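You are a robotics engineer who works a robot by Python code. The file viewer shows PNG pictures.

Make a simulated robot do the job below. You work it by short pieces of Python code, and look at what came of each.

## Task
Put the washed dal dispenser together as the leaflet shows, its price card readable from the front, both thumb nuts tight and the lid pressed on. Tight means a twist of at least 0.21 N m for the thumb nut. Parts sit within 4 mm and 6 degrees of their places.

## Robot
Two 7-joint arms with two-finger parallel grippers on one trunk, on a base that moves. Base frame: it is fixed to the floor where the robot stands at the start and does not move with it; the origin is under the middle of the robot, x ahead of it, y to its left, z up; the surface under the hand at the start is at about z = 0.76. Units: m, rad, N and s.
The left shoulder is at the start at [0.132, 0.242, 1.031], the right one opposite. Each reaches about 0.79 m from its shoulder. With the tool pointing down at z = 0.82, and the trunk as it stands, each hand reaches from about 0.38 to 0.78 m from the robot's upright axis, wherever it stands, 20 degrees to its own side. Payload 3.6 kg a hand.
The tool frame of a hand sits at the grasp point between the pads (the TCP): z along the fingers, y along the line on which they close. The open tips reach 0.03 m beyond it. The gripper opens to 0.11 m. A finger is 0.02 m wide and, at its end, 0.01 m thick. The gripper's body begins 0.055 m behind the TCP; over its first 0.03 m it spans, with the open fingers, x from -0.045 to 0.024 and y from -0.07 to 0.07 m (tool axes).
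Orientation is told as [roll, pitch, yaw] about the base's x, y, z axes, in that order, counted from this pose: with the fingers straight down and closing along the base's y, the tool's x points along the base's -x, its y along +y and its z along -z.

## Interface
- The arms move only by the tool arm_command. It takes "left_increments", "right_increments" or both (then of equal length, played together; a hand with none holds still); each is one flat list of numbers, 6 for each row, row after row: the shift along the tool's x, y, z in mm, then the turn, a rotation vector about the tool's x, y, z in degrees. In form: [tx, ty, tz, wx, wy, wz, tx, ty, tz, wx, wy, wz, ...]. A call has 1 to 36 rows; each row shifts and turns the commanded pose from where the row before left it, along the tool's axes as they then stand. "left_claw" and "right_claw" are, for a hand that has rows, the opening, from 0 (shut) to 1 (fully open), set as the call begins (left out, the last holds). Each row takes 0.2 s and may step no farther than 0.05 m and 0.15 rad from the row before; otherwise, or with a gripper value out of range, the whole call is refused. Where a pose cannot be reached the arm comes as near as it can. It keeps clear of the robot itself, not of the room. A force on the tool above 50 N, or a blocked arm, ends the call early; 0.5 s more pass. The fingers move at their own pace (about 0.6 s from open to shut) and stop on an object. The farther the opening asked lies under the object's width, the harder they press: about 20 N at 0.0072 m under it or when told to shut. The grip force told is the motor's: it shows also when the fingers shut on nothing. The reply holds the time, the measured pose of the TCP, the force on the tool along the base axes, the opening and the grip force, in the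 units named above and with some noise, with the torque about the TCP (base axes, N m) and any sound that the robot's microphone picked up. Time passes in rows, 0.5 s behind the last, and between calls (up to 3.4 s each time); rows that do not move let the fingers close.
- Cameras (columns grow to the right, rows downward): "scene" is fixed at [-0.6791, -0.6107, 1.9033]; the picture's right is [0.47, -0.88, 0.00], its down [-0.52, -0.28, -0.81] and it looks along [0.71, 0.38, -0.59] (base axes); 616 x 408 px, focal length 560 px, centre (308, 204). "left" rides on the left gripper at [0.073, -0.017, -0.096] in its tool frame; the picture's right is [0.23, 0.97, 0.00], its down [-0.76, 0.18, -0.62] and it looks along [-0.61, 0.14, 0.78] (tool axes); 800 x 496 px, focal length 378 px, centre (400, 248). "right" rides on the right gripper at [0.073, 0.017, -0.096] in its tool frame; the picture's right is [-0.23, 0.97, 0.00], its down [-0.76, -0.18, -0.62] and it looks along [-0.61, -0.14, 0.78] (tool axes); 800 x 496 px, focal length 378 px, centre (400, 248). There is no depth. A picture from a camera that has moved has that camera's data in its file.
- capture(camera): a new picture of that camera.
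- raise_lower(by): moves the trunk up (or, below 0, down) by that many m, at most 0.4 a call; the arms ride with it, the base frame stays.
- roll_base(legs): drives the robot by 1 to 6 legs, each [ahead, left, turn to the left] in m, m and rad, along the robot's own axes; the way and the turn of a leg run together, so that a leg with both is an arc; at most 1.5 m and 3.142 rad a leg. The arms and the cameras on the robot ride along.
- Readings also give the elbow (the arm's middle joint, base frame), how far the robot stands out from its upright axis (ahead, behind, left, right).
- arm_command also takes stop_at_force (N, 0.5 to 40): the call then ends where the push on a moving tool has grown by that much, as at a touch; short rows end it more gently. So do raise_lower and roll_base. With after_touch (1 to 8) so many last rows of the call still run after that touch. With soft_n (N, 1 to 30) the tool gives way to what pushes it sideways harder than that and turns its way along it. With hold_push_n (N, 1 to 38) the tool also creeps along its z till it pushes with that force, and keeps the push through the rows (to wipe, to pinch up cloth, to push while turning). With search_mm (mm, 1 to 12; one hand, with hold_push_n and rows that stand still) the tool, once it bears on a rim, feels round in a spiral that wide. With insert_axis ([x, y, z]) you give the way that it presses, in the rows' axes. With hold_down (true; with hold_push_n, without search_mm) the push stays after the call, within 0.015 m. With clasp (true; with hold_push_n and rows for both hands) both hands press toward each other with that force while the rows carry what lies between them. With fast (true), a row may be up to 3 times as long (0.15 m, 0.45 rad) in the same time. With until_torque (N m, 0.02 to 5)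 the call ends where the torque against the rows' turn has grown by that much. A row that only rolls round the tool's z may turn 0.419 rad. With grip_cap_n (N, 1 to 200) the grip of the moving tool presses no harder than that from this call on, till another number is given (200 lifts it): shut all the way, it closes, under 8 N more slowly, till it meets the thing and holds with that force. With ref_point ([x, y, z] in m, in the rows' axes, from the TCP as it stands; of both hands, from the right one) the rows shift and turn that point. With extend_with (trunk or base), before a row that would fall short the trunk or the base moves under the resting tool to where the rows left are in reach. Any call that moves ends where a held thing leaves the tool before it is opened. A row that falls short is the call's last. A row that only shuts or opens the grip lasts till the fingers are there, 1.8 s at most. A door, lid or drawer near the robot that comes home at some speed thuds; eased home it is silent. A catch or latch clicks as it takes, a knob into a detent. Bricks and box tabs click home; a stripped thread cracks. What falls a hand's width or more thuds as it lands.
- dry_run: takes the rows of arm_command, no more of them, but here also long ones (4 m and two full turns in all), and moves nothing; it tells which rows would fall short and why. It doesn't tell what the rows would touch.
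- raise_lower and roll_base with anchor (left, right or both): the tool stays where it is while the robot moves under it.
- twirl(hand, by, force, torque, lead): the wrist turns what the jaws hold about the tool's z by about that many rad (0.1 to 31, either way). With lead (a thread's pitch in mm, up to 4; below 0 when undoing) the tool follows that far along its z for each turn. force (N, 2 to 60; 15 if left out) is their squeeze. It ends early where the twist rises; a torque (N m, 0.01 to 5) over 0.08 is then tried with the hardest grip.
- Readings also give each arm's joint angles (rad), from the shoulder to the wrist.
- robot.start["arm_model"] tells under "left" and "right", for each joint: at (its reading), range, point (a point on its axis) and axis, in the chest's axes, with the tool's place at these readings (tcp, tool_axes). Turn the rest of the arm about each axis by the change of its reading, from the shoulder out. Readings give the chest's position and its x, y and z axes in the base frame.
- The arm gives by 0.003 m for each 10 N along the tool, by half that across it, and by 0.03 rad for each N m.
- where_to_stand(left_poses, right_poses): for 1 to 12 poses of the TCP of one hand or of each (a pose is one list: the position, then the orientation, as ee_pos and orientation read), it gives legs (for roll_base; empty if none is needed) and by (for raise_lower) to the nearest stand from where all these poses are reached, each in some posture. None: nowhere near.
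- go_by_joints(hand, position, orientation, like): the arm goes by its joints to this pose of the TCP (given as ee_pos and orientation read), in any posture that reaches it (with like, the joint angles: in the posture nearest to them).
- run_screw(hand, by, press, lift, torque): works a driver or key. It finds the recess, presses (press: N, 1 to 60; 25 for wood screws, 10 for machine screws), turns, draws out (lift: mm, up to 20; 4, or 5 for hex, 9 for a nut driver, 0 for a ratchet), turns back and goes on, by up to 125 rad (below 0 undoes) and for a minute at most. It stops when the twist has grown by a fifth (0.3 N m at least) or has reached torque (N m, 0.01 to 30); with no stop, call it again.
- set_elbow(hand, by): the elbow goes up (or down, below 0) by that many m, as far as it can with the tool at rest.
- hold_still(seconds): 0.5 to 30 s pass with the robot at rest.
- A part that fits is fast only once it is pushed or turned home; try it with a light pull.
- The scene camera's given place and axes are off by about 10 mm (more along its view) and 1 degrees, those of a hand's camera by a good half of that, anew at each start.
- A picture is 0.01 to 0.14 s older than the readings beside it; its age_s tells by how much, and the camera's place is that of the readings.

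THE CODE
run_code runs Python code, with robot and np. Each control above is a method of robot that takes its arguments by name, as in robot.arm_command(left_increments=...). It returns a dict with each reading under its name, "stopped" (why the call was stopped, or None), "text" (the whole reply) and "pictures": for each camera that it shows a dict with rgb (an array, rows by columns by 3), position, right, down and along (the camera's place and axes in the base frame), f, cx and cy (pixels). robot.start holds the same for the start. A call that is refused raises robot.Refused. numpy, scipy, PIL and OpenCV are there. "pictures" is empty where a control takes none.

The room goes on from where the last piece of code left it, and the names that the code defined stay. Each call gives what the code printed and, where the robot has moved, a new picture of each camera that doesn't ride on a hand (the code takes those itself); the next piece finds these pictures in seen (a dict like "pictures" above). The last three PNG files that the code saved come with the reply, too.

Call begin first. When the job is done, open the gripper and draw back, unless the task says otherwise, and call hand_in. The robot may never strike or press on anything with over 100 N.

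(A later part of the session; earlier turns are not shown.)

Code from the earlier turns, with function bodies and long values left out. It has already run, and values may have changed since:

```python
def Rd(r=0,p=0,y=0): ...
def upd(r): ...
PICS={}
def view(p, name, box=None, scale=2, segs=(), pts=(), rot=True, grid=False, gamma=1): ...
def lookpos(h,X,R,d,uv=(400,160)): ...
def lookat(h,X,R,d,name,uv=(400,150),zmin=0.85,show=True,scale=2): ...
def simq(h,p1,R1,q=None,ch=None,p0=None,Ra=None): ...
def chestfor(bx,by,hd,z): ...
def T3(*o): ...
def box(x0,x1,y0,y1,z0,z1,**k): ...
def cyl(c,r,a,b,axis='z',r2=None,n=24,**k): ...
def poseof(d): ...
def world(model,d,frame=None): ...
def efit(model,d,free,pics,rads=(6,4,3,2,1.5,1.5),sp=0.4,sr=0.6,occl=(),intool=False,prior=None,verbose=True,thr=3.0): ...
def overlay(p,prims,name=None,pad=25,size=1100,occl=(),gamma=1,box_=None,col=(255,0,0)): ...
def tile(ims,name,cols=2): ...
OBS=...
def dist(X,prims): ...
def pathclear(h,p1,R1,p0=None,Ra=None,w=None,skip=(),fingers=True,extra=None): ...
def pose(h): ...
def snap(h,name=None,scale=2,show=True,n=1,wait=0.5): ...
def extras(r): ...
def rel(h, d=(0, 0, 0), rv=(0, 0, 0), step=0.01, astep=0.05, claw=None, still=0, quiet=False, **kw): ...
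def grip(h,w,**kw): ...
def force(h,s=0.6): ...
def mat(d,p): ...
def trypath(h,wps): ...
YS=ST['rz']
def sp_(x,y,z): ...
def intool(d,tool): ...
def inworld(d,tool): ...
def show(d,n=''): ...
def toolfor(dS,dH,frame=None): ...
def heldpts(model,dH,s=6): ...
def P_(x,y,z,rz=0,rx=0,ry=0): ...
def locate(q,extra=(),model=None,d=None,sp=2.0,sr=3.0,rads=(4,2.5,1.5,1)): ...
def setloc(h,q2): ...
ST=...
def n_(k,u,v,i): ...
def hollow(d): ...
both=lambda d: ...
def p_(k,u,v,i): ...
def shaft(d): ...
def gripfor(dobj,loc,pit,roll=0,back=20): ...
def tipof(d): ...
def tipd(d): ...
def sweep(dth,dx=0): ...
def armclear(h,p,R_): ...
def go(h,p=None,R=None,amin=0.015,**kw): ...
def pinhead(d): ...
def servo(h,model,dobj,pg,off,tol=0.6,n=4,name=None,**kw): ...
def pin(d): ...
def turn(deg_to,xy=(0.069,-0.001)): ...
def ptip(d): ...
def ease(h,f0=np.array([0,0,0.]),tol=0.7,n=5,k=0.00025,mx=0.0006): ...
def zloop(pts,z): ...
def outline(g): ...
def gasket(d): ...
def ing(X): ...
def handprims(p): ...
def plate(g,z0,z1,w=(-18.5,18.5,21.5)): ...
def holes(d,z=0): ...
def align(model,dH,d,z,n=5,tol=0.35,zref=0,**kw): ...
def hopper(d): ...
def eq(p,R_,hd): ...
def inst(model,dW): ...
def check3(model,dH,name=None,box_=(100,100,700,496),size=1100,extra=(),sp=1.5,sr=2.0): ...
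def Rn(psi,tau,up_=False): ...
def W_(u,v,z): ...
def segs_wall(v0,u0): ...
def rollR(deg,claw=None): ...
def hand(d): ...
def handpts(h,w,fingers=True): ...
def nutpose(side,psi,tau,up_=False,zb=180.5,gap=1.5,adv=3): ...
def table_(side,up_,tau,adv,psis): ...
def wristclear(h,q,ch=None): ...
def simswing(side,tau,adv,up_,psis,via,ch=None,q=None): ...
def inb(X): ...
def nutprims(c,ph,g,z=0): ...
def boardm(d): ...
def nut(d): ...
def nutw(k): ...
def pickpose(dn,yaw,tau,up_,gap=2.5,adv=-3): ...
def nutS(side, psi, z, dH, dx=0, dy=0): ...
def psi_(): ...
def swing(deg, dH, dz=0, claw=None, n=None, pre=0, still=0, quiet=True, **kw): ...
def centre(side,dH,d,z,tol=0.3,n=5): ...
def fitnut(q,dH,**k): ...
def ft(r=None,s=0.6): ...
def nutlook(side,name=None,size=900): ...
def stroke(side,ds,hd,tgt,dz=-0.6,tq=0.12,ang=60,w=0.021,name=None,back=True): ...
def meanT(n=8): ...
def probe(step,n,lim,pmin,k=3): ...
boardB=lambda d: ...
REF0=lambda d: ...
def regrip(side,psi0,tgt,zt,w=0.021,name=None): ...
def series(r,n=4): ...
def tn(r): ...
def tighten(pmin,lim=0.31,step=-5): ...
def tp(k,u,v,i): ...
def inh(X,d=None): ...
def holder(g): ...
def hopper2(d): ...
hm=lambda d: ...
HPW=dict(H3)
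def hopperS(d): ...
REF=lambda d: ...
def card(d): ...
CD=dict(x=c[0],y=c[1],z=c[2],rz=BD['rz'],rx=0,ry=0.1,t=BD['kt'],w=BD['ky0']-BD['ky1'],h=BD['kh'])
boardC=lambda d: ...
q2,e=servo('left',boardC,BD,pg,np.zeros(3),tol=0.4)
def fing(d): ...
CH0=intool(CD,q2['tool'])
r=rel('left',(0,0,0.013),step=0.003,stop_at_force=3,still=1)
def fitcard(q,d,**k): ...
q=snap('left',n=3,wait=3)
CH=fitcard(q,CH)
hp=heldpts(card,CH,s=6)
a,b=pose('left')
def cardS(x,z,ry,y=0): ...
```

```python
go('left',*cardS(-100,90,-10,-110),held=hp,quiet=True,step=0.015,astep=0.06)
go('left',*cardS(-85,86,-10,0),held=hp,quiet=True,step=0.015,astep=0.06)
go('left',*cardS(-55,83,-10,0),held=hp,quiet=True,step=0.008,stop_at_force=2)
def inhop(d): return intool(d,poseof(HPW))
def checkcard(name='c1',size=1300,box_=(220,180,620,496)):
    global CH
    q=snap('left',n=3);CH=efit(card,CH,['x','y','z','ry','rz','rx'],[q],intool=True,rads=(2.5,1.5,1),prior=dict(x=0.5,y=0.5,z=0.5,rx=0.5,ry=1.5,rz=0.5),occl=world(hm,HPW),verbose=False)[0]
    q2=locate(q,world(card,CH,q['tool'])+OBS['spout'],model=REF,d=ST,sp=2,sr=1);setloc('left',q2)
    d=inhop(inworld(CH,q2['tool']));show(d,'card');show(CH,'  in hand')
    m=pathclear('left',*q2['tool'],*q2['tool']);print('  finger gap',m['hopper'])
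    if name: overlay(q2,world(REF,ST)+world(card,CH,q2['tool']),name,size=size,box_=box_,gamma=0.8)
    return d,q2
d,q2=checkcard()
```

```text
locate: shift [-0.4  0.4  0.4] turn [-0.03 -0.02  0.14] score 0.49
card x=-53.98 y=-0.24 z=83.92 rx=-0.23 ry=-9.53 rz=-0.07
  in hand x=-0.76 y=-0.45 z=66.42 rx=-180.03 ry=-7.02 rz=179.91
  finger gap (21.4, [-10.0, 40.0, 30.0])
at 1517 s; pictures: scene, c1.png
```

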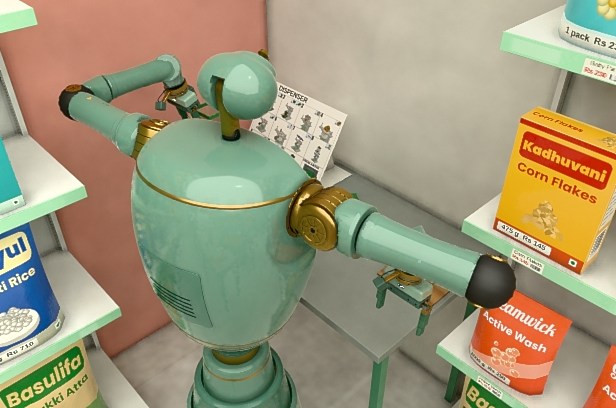

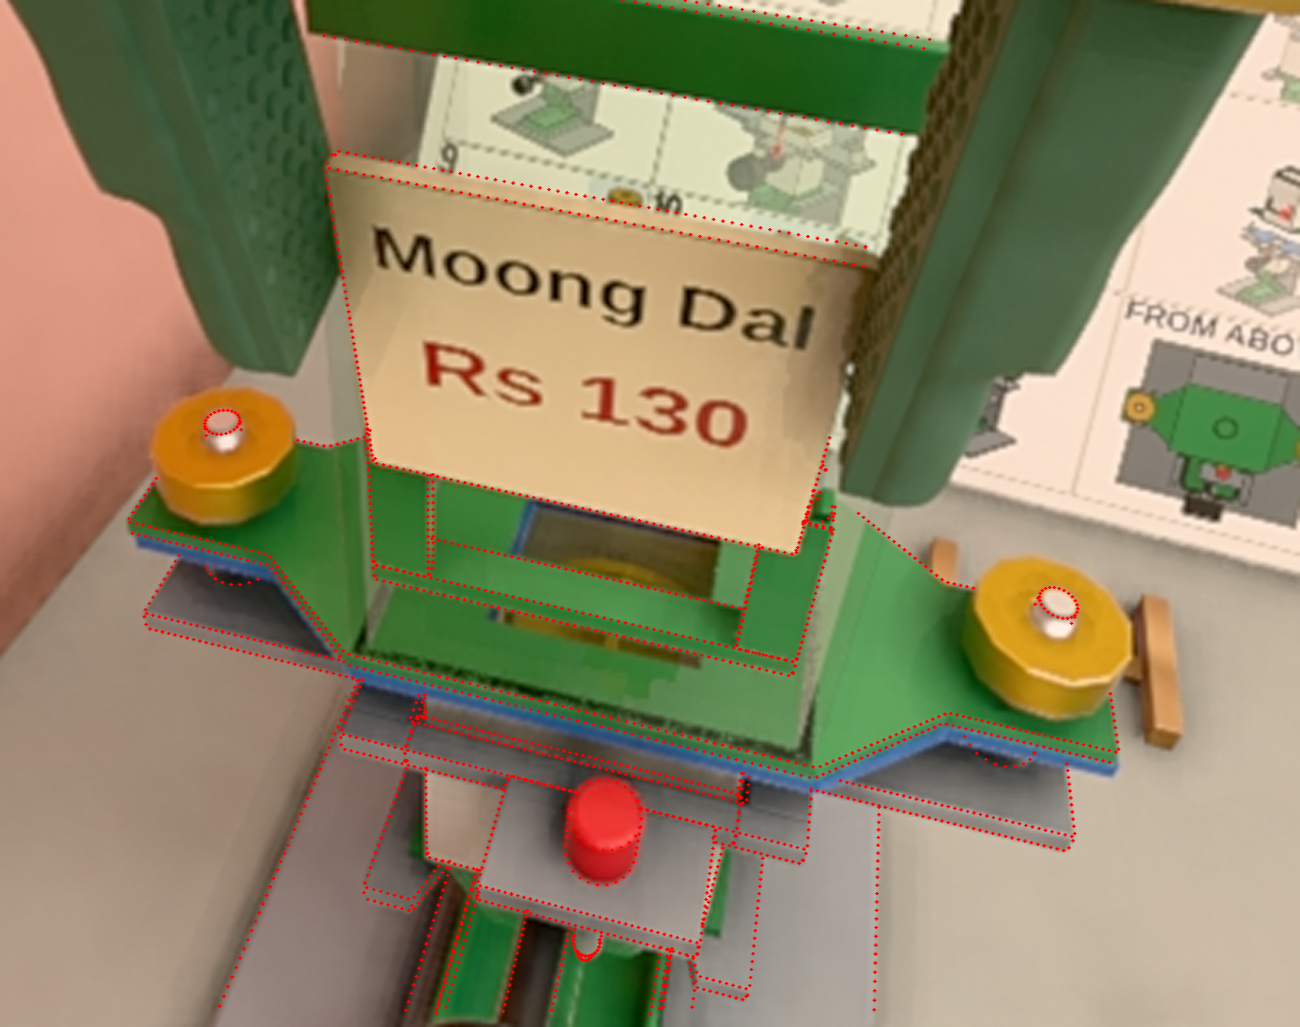

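```python
def cardto(d,x,z,ry=None,y=0,gain=1.0,**kw):
    t,Rh=poseof(HPW);cw=t+Rh@np.array([d['x'],d['y'],d['z']])/1000;a=pose('left')[0]
    rv=np.zeros(3) if ry is None else Rh@np.array([0,ry-d['ry'],0])
    dd=Rh@np.array([(x-d['x'])*gain,(y-d['y'])*gain,z-d['z']])/1000+np.cross(np.radians(rv),a-cw)
    r=rel('left',dd,rv,**dict(dict(step=0.002,still=1,quiet=True,stop_at_force=2),**kw));print('F',r['left_force'],r['stopped'] or '');return r
cardto(d,-40,81,-10);d,q2=checkcard(None)
cardto(d,-37.2,78.5,gain=0.85);d,q2=checkcard()
```

```text
F [0.4, -0.2, -0.9] 
locate: shift [-0.7  0.2  0. ] turn [ 0.01 -0.04  0.09] score 0.49
card x=-41.46 y=0.32 z=80.22 rx=-0.01 ry=-9.87 rz=-0.05
  in hand x=-0.77 y=-0.46 z=66.36 rx=-180.08 ry=-7.02 rz=179.90
  finger gap (9.1, [-10.0, 40.0, 30.0])
F [0.9, 0.5, 0.0] 
locate: shift [-1.  -0.1  0.3] turn [ 0.01 -0.02  0.08] score 0.48
card x=-37.06 y=0.23 z=78.59 rx=-0.06 ry=-9.86 rz=-0.12
  in hand x=-0.79 y=-0.47 z=66.37 rx=-180.15 ry=-7.05 rz=179.96
  finger gap (4.7, [-10.0, 40.0, 30.0])
at 1520 s; pictures: scene, c1.png
```

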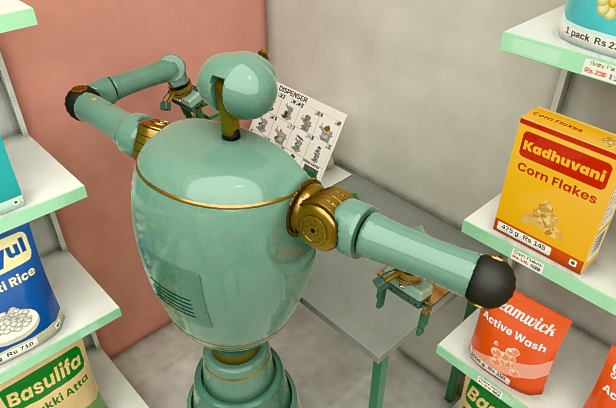

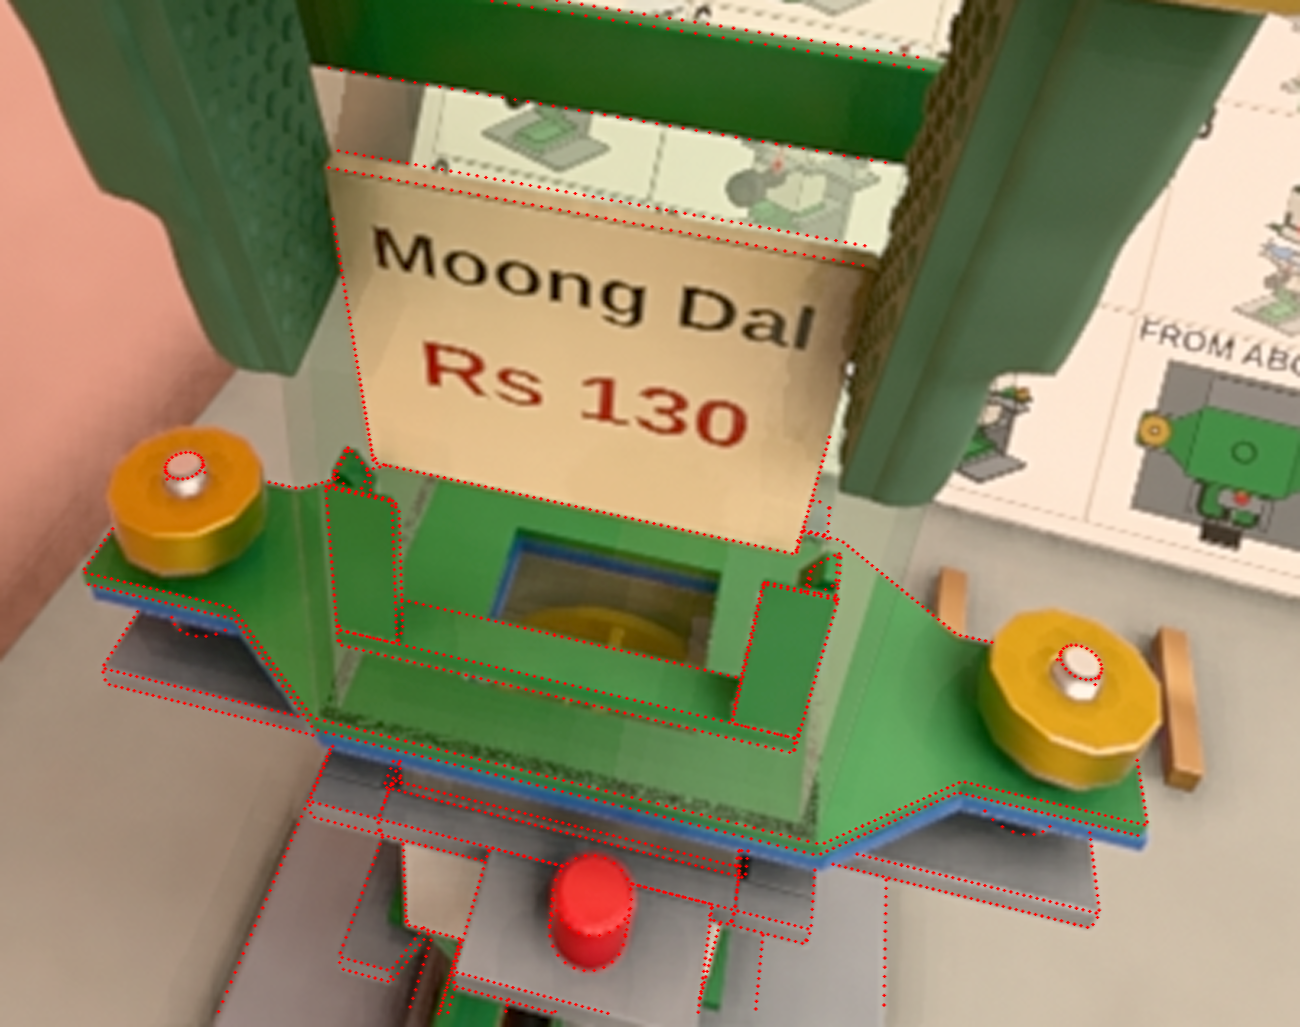

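```python
r=cardto(d,-36.6,72,gain=0.8,step=0.001);d,q2=checkcard(None)
if not r['stopped']:
    r=cardto(d,-36.2,65,ry=-8.5,gain=0.8,step=0.001);d,q2=checkcard(None)
overlay(q2,world(REF,ST)+world(card,CH,q2['tool']),'c1',size=1300,box_=(260,200,540,440),gamma=0.8);
```

```text
F [0.1, 0.3, -0.1] 
locate: shift [-1.   0.7  0. ] turn [ 0.02 -0.06  0.09] score 0.44
card x=-36.32 y=-0.66 z=71.74 rx=-0.03 ry=-9.84 rz=-0.16
  in hand x=-0.82 y=-0.45 z=66.45 rx=-180.16 ry=-7.04 rz=180.03
  finger gap (4.0, [-10.0, 40.0, 30.0])
F [-0.4, -0.2, -0.7] 
locate: shift [-0.6  0.5 -0.1] turn [-0.01 -0.04  0.09] score 0.45
card x=-35.59 y=0.58 z=64.96 rx=-0.15 ry=-9.26 rz=-0.10
  in hand x=-0.86 y=-0.44 z=66.59 rx=-179.96 ry=-6.49 rz=180.01
  finger gap (2.6, [-10.0, 40.0, 30.0])
at 1525 s; pictures: scene, c1.png
```

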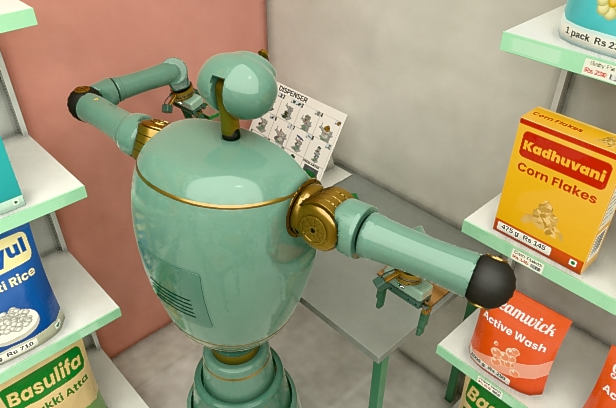

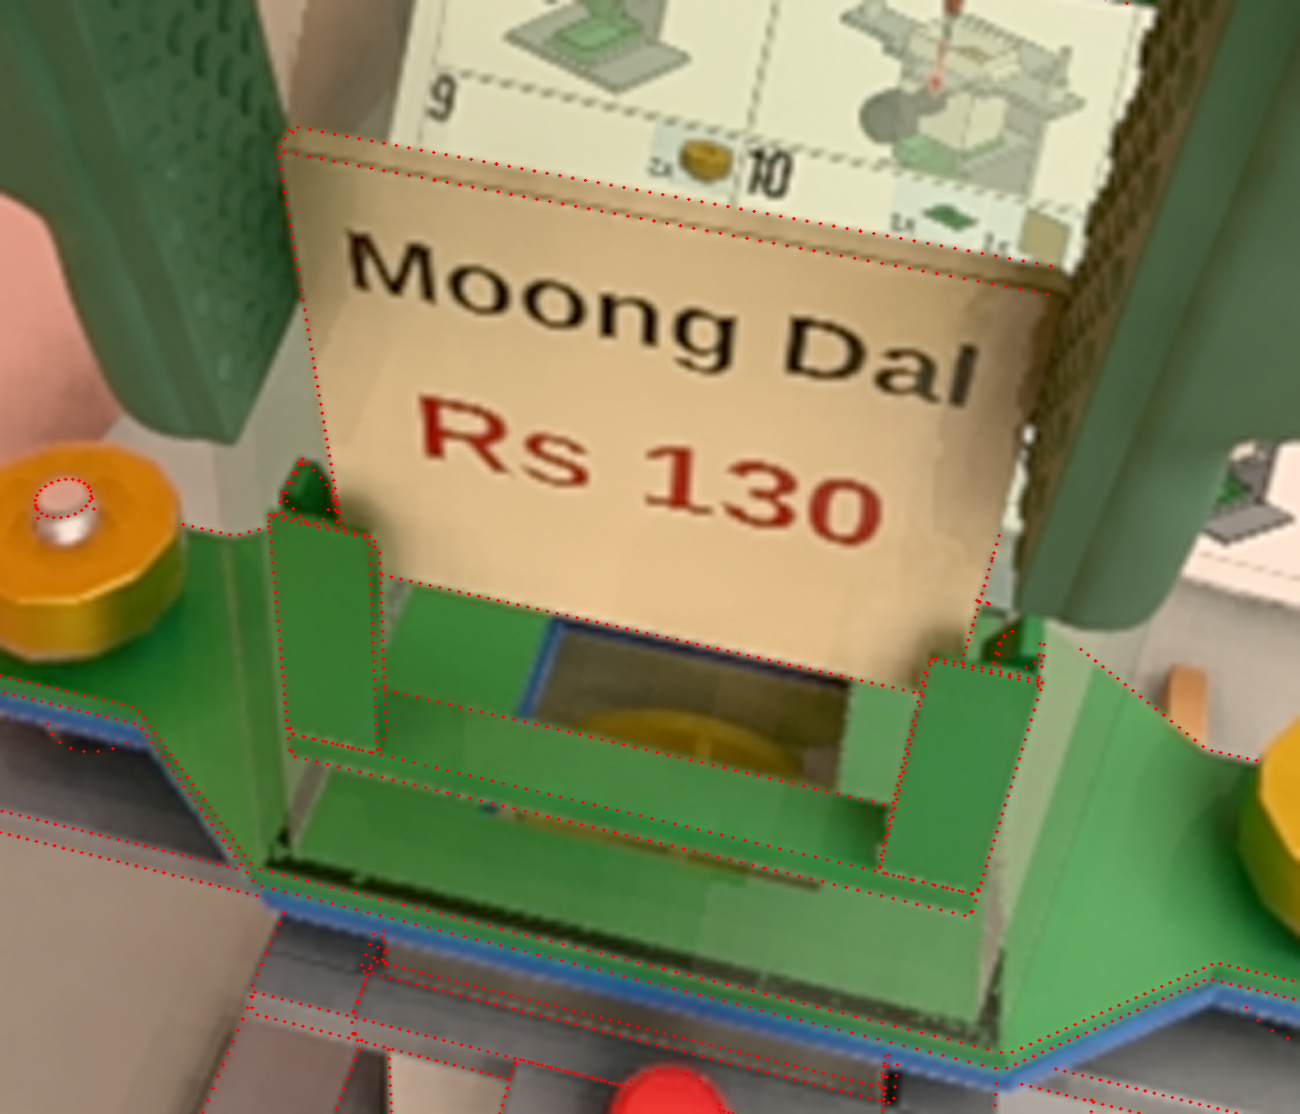

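```python
r=cardto(d,-36.1,56,ry=-7.0,gain=0.8,step=0.001);d,q2=checkcard(None)
if not r['stopped']:
    r=cardto(d,-36.0,48,ry=-5.5,gain=0.8,step=0.001);d,q2=checkcard(None)
print(force('left'))
overlay(q2,world(REF,ST)+world(card,CH,q2['tool']),'c1',size=1100,box_=(260,200,540,440),gamma=0.8);
```

```text
F [0.5, 0.7, 0.3] 
locate: shift [-0.7 -0.   0.2] turn [ 0.03 -0.06  0.11] score 0.43
card x=-36.03 y=0.26 z=57.38 rx=-0.11 ry=-7.07 rz=-0.06
  in hand x=-0.88 y=-0.40 z=66.59 rx=-179.88 ry=-6.46 rz=179.93
  finger gap (1.6, [-10.0, 40.0, 30.0])
F [1.9, -1.0, 0.4] stopped in row 7 (left hand): the force on the tool changed by as much as was asked; the commanded pose now lies on the row's line, as far along as the tool got
locate: shift [-1.1  0.5  0.1] turn [ 0.03 -0.05  0.13] score 0.42
card x=-36.02 y=1.01 z=53.28 rx=0.08 ry=-6.11 rz=0.12
  in hand x=-1.09 y=-0.39 z=66.55 rx=-179.79 ry=-6.19 rz=179.84
  finger gap (1.1, [-10.0, 40.0, 30.0])
[ 2.62 -1.21  0.99]
at 1531 s; pictures: scene, c1.png
```

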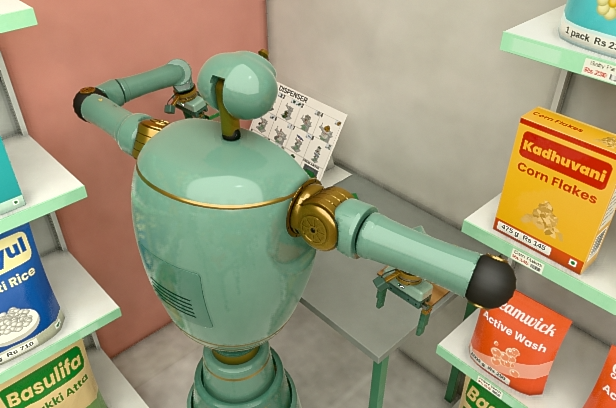

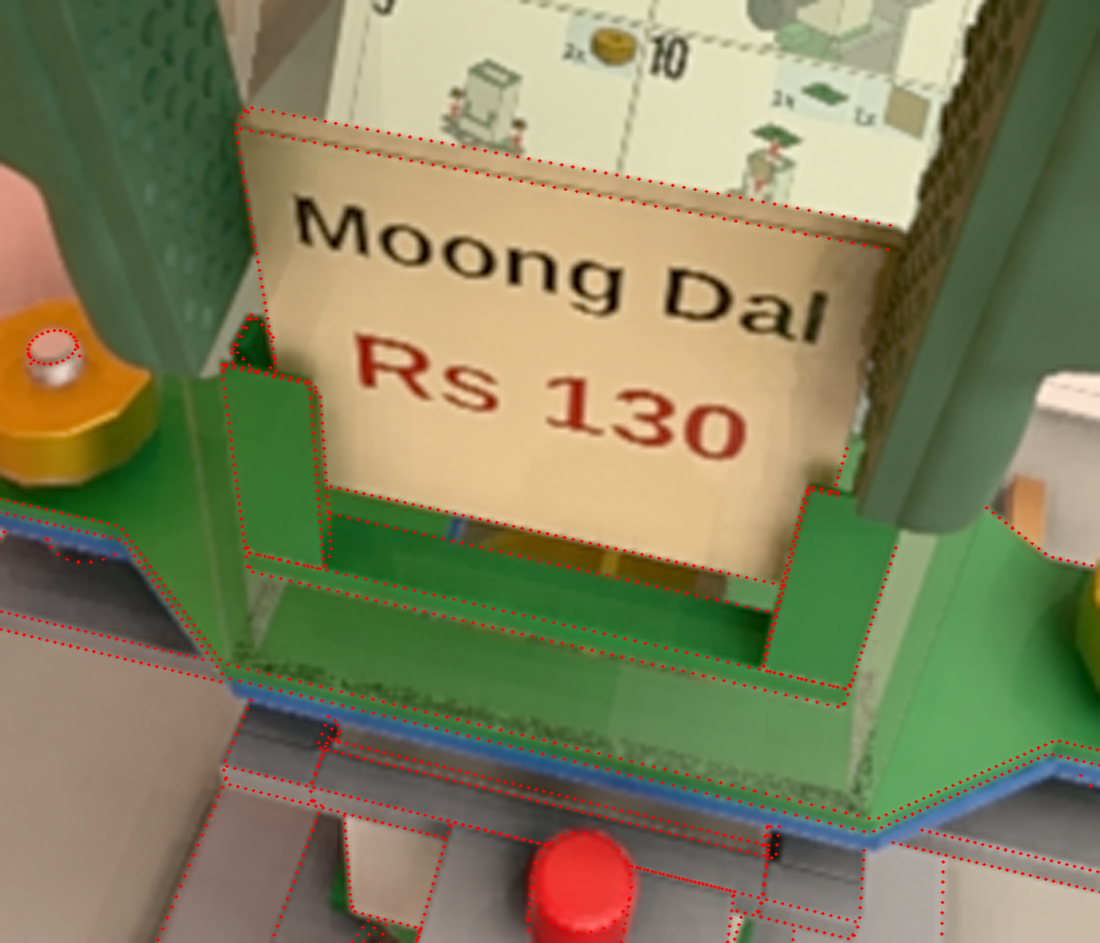

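```python
rel('left',poseof(HPW)[1]@np.array([0.0005,-0.0004,0]),still=2,quiet=True);print(force('left'))
r=grip('left',0.070)
r=rel('left',poseof(HPW)[1]@np.array([-0.02,0,0.006]),step=0.004,stop_at_force=2,still=1);assert not r['stopped']
q=snap('left',n=3)
CW=inworld(dict(CD,**P_(-36.6,0.5,43.3)),poseof(HPW))
q2=locate(q,world(card,CW)+OBS['spout'],model=REF,d=ST,sp=2,sr=1)
CW,_=efit(card,CW,['x','y','z','ry','rx'],[q2],sp=0.01,sr=0.01,rads=(5,3,1.5,1),prior=dict(x=1,y=2,z=3,rx=1,ry=3),occl=world(hm,HPW));show(inhop(CW))
overlay(q2,world(REF,ST)+world(card,CW),'c1',size=1100,box_=(260,170,540,420),gamma=0.8);
```

```text
[ 2.29 -0.76 -0.53]
left t 1533.4 pos [0.5636, 0.4539, 1.0539] rpy [ -0.1 -12.5 -14.5] F [-0.4, 0.9, -0.3] T [-0.04, 0.0, 0.02] w 0.0707 gf 0.1 stopped: None
left t 1535.0 pos [0.546, 0.4575, 1.0615] rpy [ -0.1 -12.6 -14.5] F [-0.7, -0.2, -0.1] T [0.02, -0.01, 0.02] w 0.0707 gf 0.0 stopped: None
locate: shift [-0.9  1.  -0.2] turn [ 0.05 -0.04  0.1 ] score 0.44
n 159 med 0.2 x=579.59(0.25) y=449.01(0.16) z=980.65(0.29) ry=-0.33(0.19) rx=0.04(0.18)
 x=-35.88 y=0.75 z=43.86 rx=0.00 ry=-0.27 rz=0.00
at 1536 s; pictures: scene, c1.png
```

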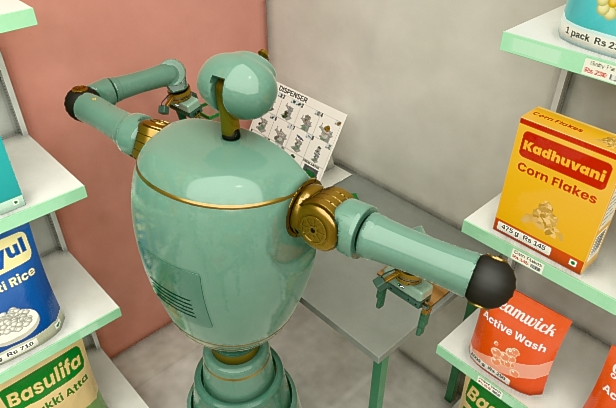

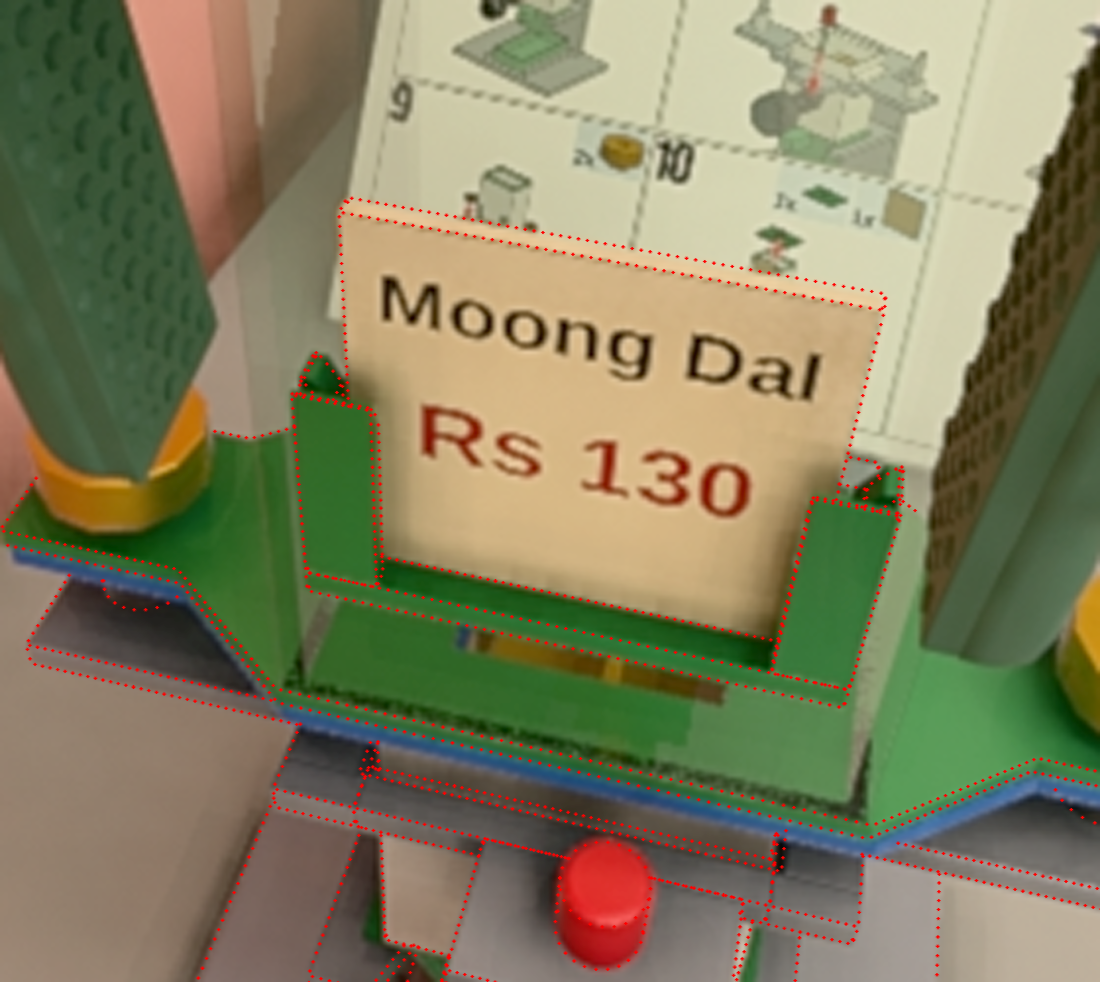

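```python
OBS['card']=world(card,CW)
go('left',sp_(-110,0,330),Rd(0,-15,YS),quiet=True,claw=1.0)
go('left',sp_(-110,-150,320),Rd(0,-15,YS-10),quiet=True)
go('left',(0.58,0.18,1.03),Rd(0,-15,-15),quiet=True)
turn(-28)
r=upd(robot.raise_lower(by=-0.05,anchor='left'));extras(r);print(r['stopped'],r['chest position'],pose('right')[0])
LC=np.array([0.760,-0.003,0.775])
for k,(yw,pit,dd) in dict(la=(-25,-10,0.24),lb=(-5,-45,0.22),lc=(-70,-40,0.22)).items():
    R_=Rd(0,pit,yw);p,c=lookpos('left',LC,R_,dd,(400,150));m=pathclear('left',p,R_,p,R_,w=0.11);kk=min(m,key=lambda k:m[k][0])
    print(k,p.round(3),kk,m[kk],round(armclear('left',p,R_),3));trypath('left',[(p,R_)])
```

```text
{'left': (np.float64(0.225), np.float64(0.255), np.float64(0.094)), 'right': (np.float64(0.153), np.float64(0.117), np.float64(0.098))}
[0.0671, -0.0053, -0.478] None [ 0.6116 -0.0022  1.0309] (array([0.5124, 0.309 , 1.1721]), np.float64(0.3843810845993152)) (array([-0.1169, -0.5266,  1.2412]), np.float64(0.4808952617080125))
None [0.1127, -0.0234, 1.1985] [ 0.1008 -0.4086  0.8692]
la [0.719 0.012 0.898] leaflet (43.5, [0.0, 71.0, 12.0]) 0.155
[0.719 0.012 0.898] ok True min clear 0.387 margin 0.53 elbow [0.523 0.263 1.087] [ 1.18  0.78 -1.1   1.45  1.64 -1.76  1.17]
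lb [0.672 0.003 0.843] lid (42.0, [10.0, 55.0, 30.0]) 0.272
[0.672 0.003 0.843] ok True min clear 0.381 margin 0.44 elbow [0.484 0.293 1.033] [ 0.89  0.82 -1.25  1.86  0.65 -1.6   2.01]
lc [0.73  0.073 0.851] leaflet (0.1, [10.0, 71.0, -3.0]) 0.207
[0.73  0.073 0.851] ok True min clear 0.342 margin 0.48 elbow [0.462 0.357 1.059] [ 0.73  1.03 -0.79  1.44  1.82 -0.94 -0.44]
at 1545 s; pictures: scene
```

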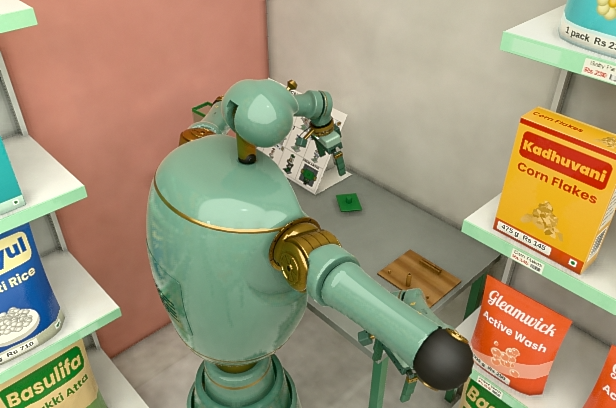

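```python
lookat('left',LC,Rd(0,-8,-35),0.24,'la',uv=(400,150),zmin=0.82,show=False)
lookat('left',LC,Rd(0,-45,-15),0.21,'lb',uv=(400,190),zmin=0.81,show=False)
lookat('left',LC,Rd(0,-18,15),0.22,'lc',uv=(400,170),zmin=0.82,show=False)
tile([view(PICS[k],None,(260,210,560,450),scale=3.1,gamma=0.7) for k in('la','lb','lc')],'lid',cols=2)
```

```text
left t 1547.2 pos [0.7242, 0.0172, 0.8997] rpy [ -0.1  -7.8 -34.8] F [-0.5, -0.3, 0.0] T [0.0, 0.02, -0.01] w 0.1098 gf 0.1 stopped: None
   elbow [0.524  0.2621 1.0872] 0.425 q [1.194, 0.777, -1.093, 1.396, 1.702, -1.778, 0.949]
left t 1549.6 pos [0.677, 0.0132, 0.8199] rpy [ -0.2 -45.1 -15.2] F [1.1, 0.3, -0.5] T [-0.03, 0.02, 0.03] w 0.1098 gf 0.0 stopped: None
   elbow [0.4605 0.3185 1.0185] 0.376 q [0.712, 0.864, -1.082, 1.834, 0.506, -1.307, 1.688]
left t 1552.2 pos [0.7094, -0.0189, 0.8685] rpy [ -0.1 -17.7  15.4] F [-0.1, 0.0, -0.2] T [-0.03, 0.0, 0.0] w 0.1098 gf 0.0 stopped: None
   elbow [0.5062 0.2145 1.0253] 0.458 q [0.984, 0.56, -0.878, 1.452, 1.309, -2.016, 2.014]
at 1553 s; pictures: scene, lid.png
```

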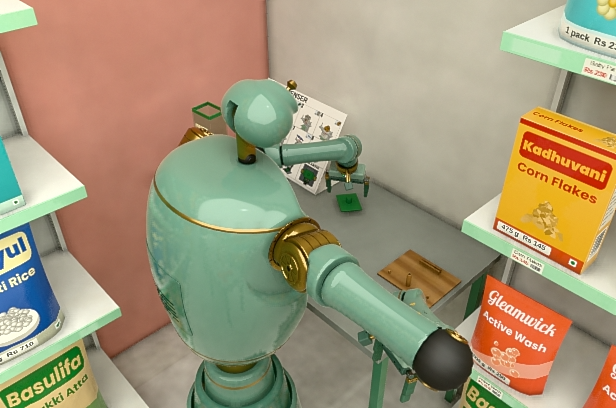

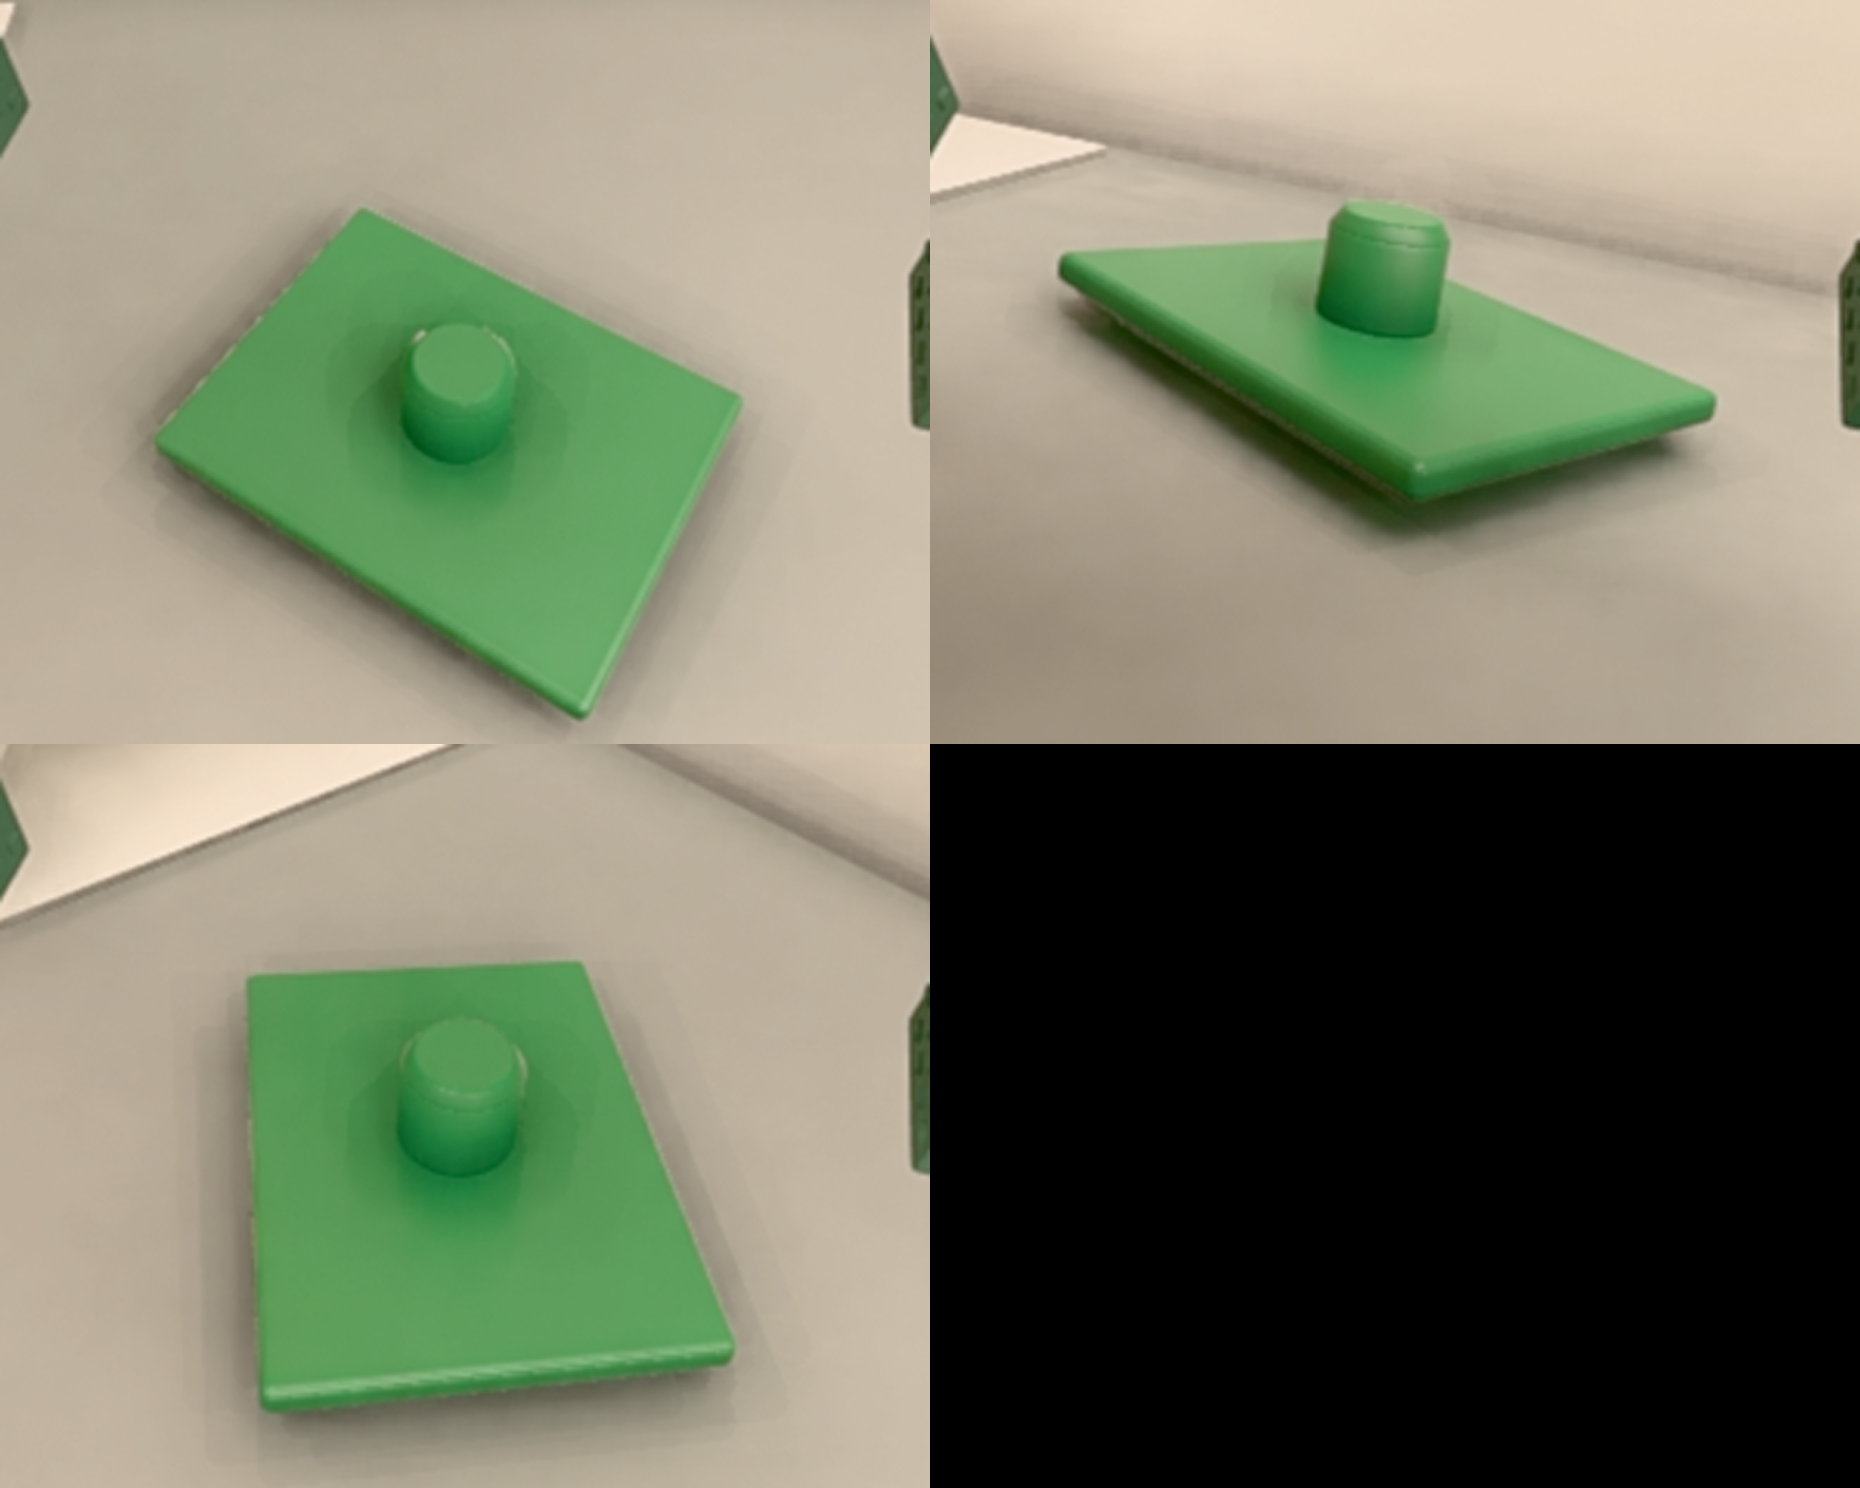

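```python
def lp(k,u,v,i): u-=930*(i%2);v-=744*(i//2);return (k,260+u/3.1,210+v/3.1,1)
C={}
for nme,o in dict(c1=(lp('la',585,706,0),lp('lb',1418,470,1),lp('lc',267,1392,2)),c2=(lp('la',158,438,0),lp('lb',1062,256,1),lp('lc',249,977,2)),c3=(lp('la',741,400,0),lp('lb',1712,397,1),lp('lc',731,1345,2)),c4=(lp('la',362,208,0),lp('lc',582,962,2)),k=(lp('la',459,362,0),lp('lb',1393,214,1),lp('lc',465,1057,2))).items():
    X,e=T3(*o);C[nme]=X*1000;print(nme,(X*1000).round(1),e)
cc=(C['c1']+C['c2']+C['c3']+C['c4'])/4;v=(C['c4']-C['c2']+C['c3']-C['c1'])/2;print(cc,np.linalg.norm(v),np.degrees(np.arctan2(v[1],v[0])),np.linalg.norm(C['c1']-C['c2']))
def lid(d):
    g=type('g',(),d)
    return [box(-g.a,g.a,-g.b,g.b,0,g.t),cyl((0,0),g.kr,g.t,g.kh-2.5),cyl((0,0),g.kr,g.kh-2.5,g.kh,r2=g.kr-1.8),box(-30.5,30.5,-41.5,41.5,-g.pl,0,use=False)]
LD=dict(x=cc[0],y=cc[1],z=cc[2]-4,rz=np.degrees(np.arctan2(v[1],v[0])),rx=0,ry=0,a=36,b=47.3,t=4,kr=11,kh=C['k'][2]-cc[2]+4,pl=8)
pics=[PICS[k] for k in('la','lb','lc')]
LD,pp=efit(lid,LD,['x','y','z','rz','a','b','t','kr','kh'],pics,rads=(4,3,2,1.5,1))
tile([overlay(p,world(lid,LD),None,size=930,box_=(290,240,530,450),gamma=0.7) for p in pp],'lid',cols=2)
```

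```text
c1 [700.5  -6.4 771.8] [0.8 0.4 0.6]
c2 [775.   49.4 772.1] [0.8 0.5 0.6]
c3 [742.7 -63.7 771.8] [0.5 0.4 0.4]
c4 [817.9  -8.2 772.7] [0.1 0.1]
k [759.   -7.2 791.6] [0.3 0.1 0.2]
[759.0207  -7.2418 772.078 ] 71.4934713061782 -53.48141758680456 93.17014666514908
n 927 med 0.2 x=758.43(0.50) y=-7.25(0.25) z=768.17(0.48) rz=-53.37(0.06) a=36.30(0.11) b=47.34(0.14) t=4.40(0.10) kr=10.60(0.07) kh=24.00(0.15)
at 1553 s; pictures: lid.png
```

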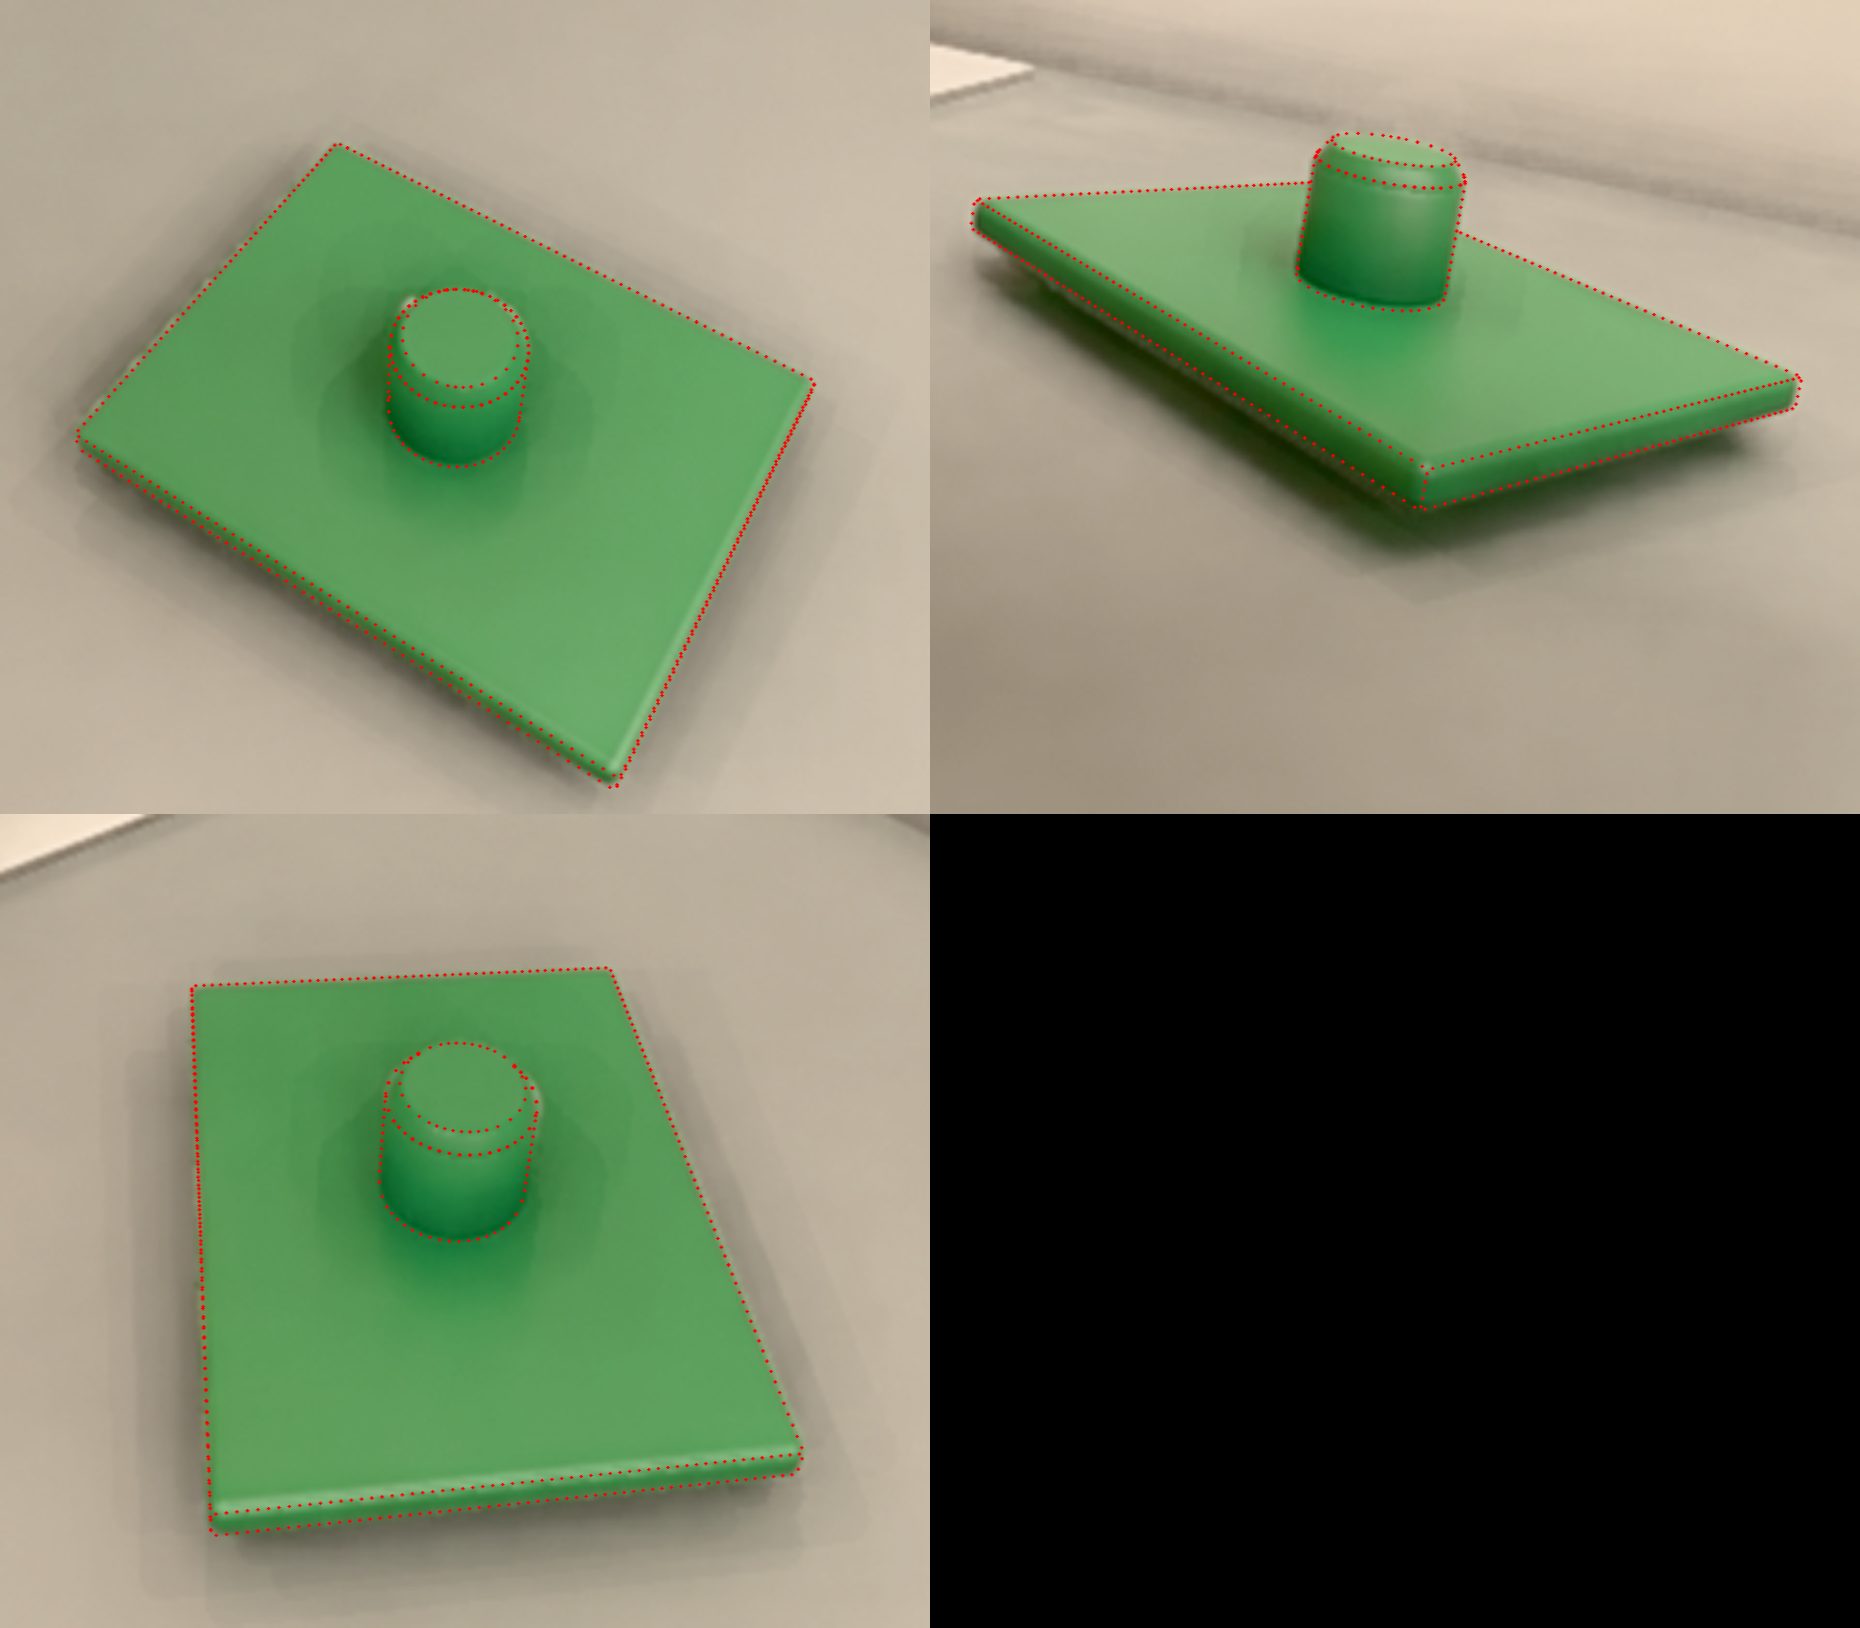

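```python
LD['pl']=7;OBS['lid']=world(lid,LD)
Rg=Rd(0,-20,LD['rz']);pg=mat(LD,(-6.5,0,LD['t']+2.0))-Rg@np.array([10,0,30])/1000
m=pathclear('left',pg,Rg,pg+[0,0,0.06],Rg,w=0.045);print(pg,sorted([(v[0],k) for k,v in m.items()])[:4],round(armclear('left',pg,Rg),3))
trypath('left',[(pg+[0,0,0.07],Rg),(pg,Rg)])
LH=intool(LD,(pg,Rg))
def lidS(x,y,z,rz=0): return toolfor(P_(x,y,z,rz),LH,poseof(HPW))
q0=np.array([1.24,1.61,-1.1,1.8,2.07,-1.64,0.58])
for z in (1.256,1.30):
    ch=chestfor(0.068,0,-8,z)
    for w in (lidS(-60,-120,185),lidS(0,0,175),lidS(0,0,149.4)):
        o=simq('left',*w,q0,ch);print(z,w[0].round(3),all(k[1] for k in o),o[-1][0].round(2),round(o[-1][3],3))
```

```text
[ 0.754  -0.0013  0.8062] [(2.0, 'lid'), (14.6, 'table'), (36.2, 'leaflet'), (119.4, 'shelves')] 0.138
[ 0.754 -0.001  0.876] ok True min clear 0.440 margin 0.89 elbow [0.506 0.251 1.045] [ 0.99  0.69 -0.8   1.3   1.48 -1.56  0.37]
[ 0.754 -0.001  0.806] ok True min clear 0.440 margin 1.02 elbow [0.495 0.235 1.021] [ 0.92  0.62 -0.81  1.14  1.36 -1.37  0.22]
1.256 [0.519 0.34  1.16 ] True [ 1.35  1.47 -0.99  2.1   2.13 -1.88  1.11] 0.187
1.256 [0.607 0.441 1.15 ] True [ 1.36  1.35 -1.01  1.56  2.06 -1.84  0.65] 0.201
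1.256 [0.607 0.441 1.124] True [ 1.31  1.37 -1.04  1.58  2.01 -1.73  0.61] 0.194
1.3 [0.519 0.34  1.16 ] True [ 1.25  1.44 -1.1   2.07  1.96 -1.71  1.03] 0.215
1.3 [0.607 0.441 1.15 ] True [ 1.26  1.32 -1.09  1.51  1.97 -1.67  0.56] 0.224
1.3 [0.607 0.441 1.124] True [ 1.22  1.32 -1.12  1.51  1.92 -1.57  0.52] 0.218
at 1553 s; pictures: none, as the robot has not moved
```

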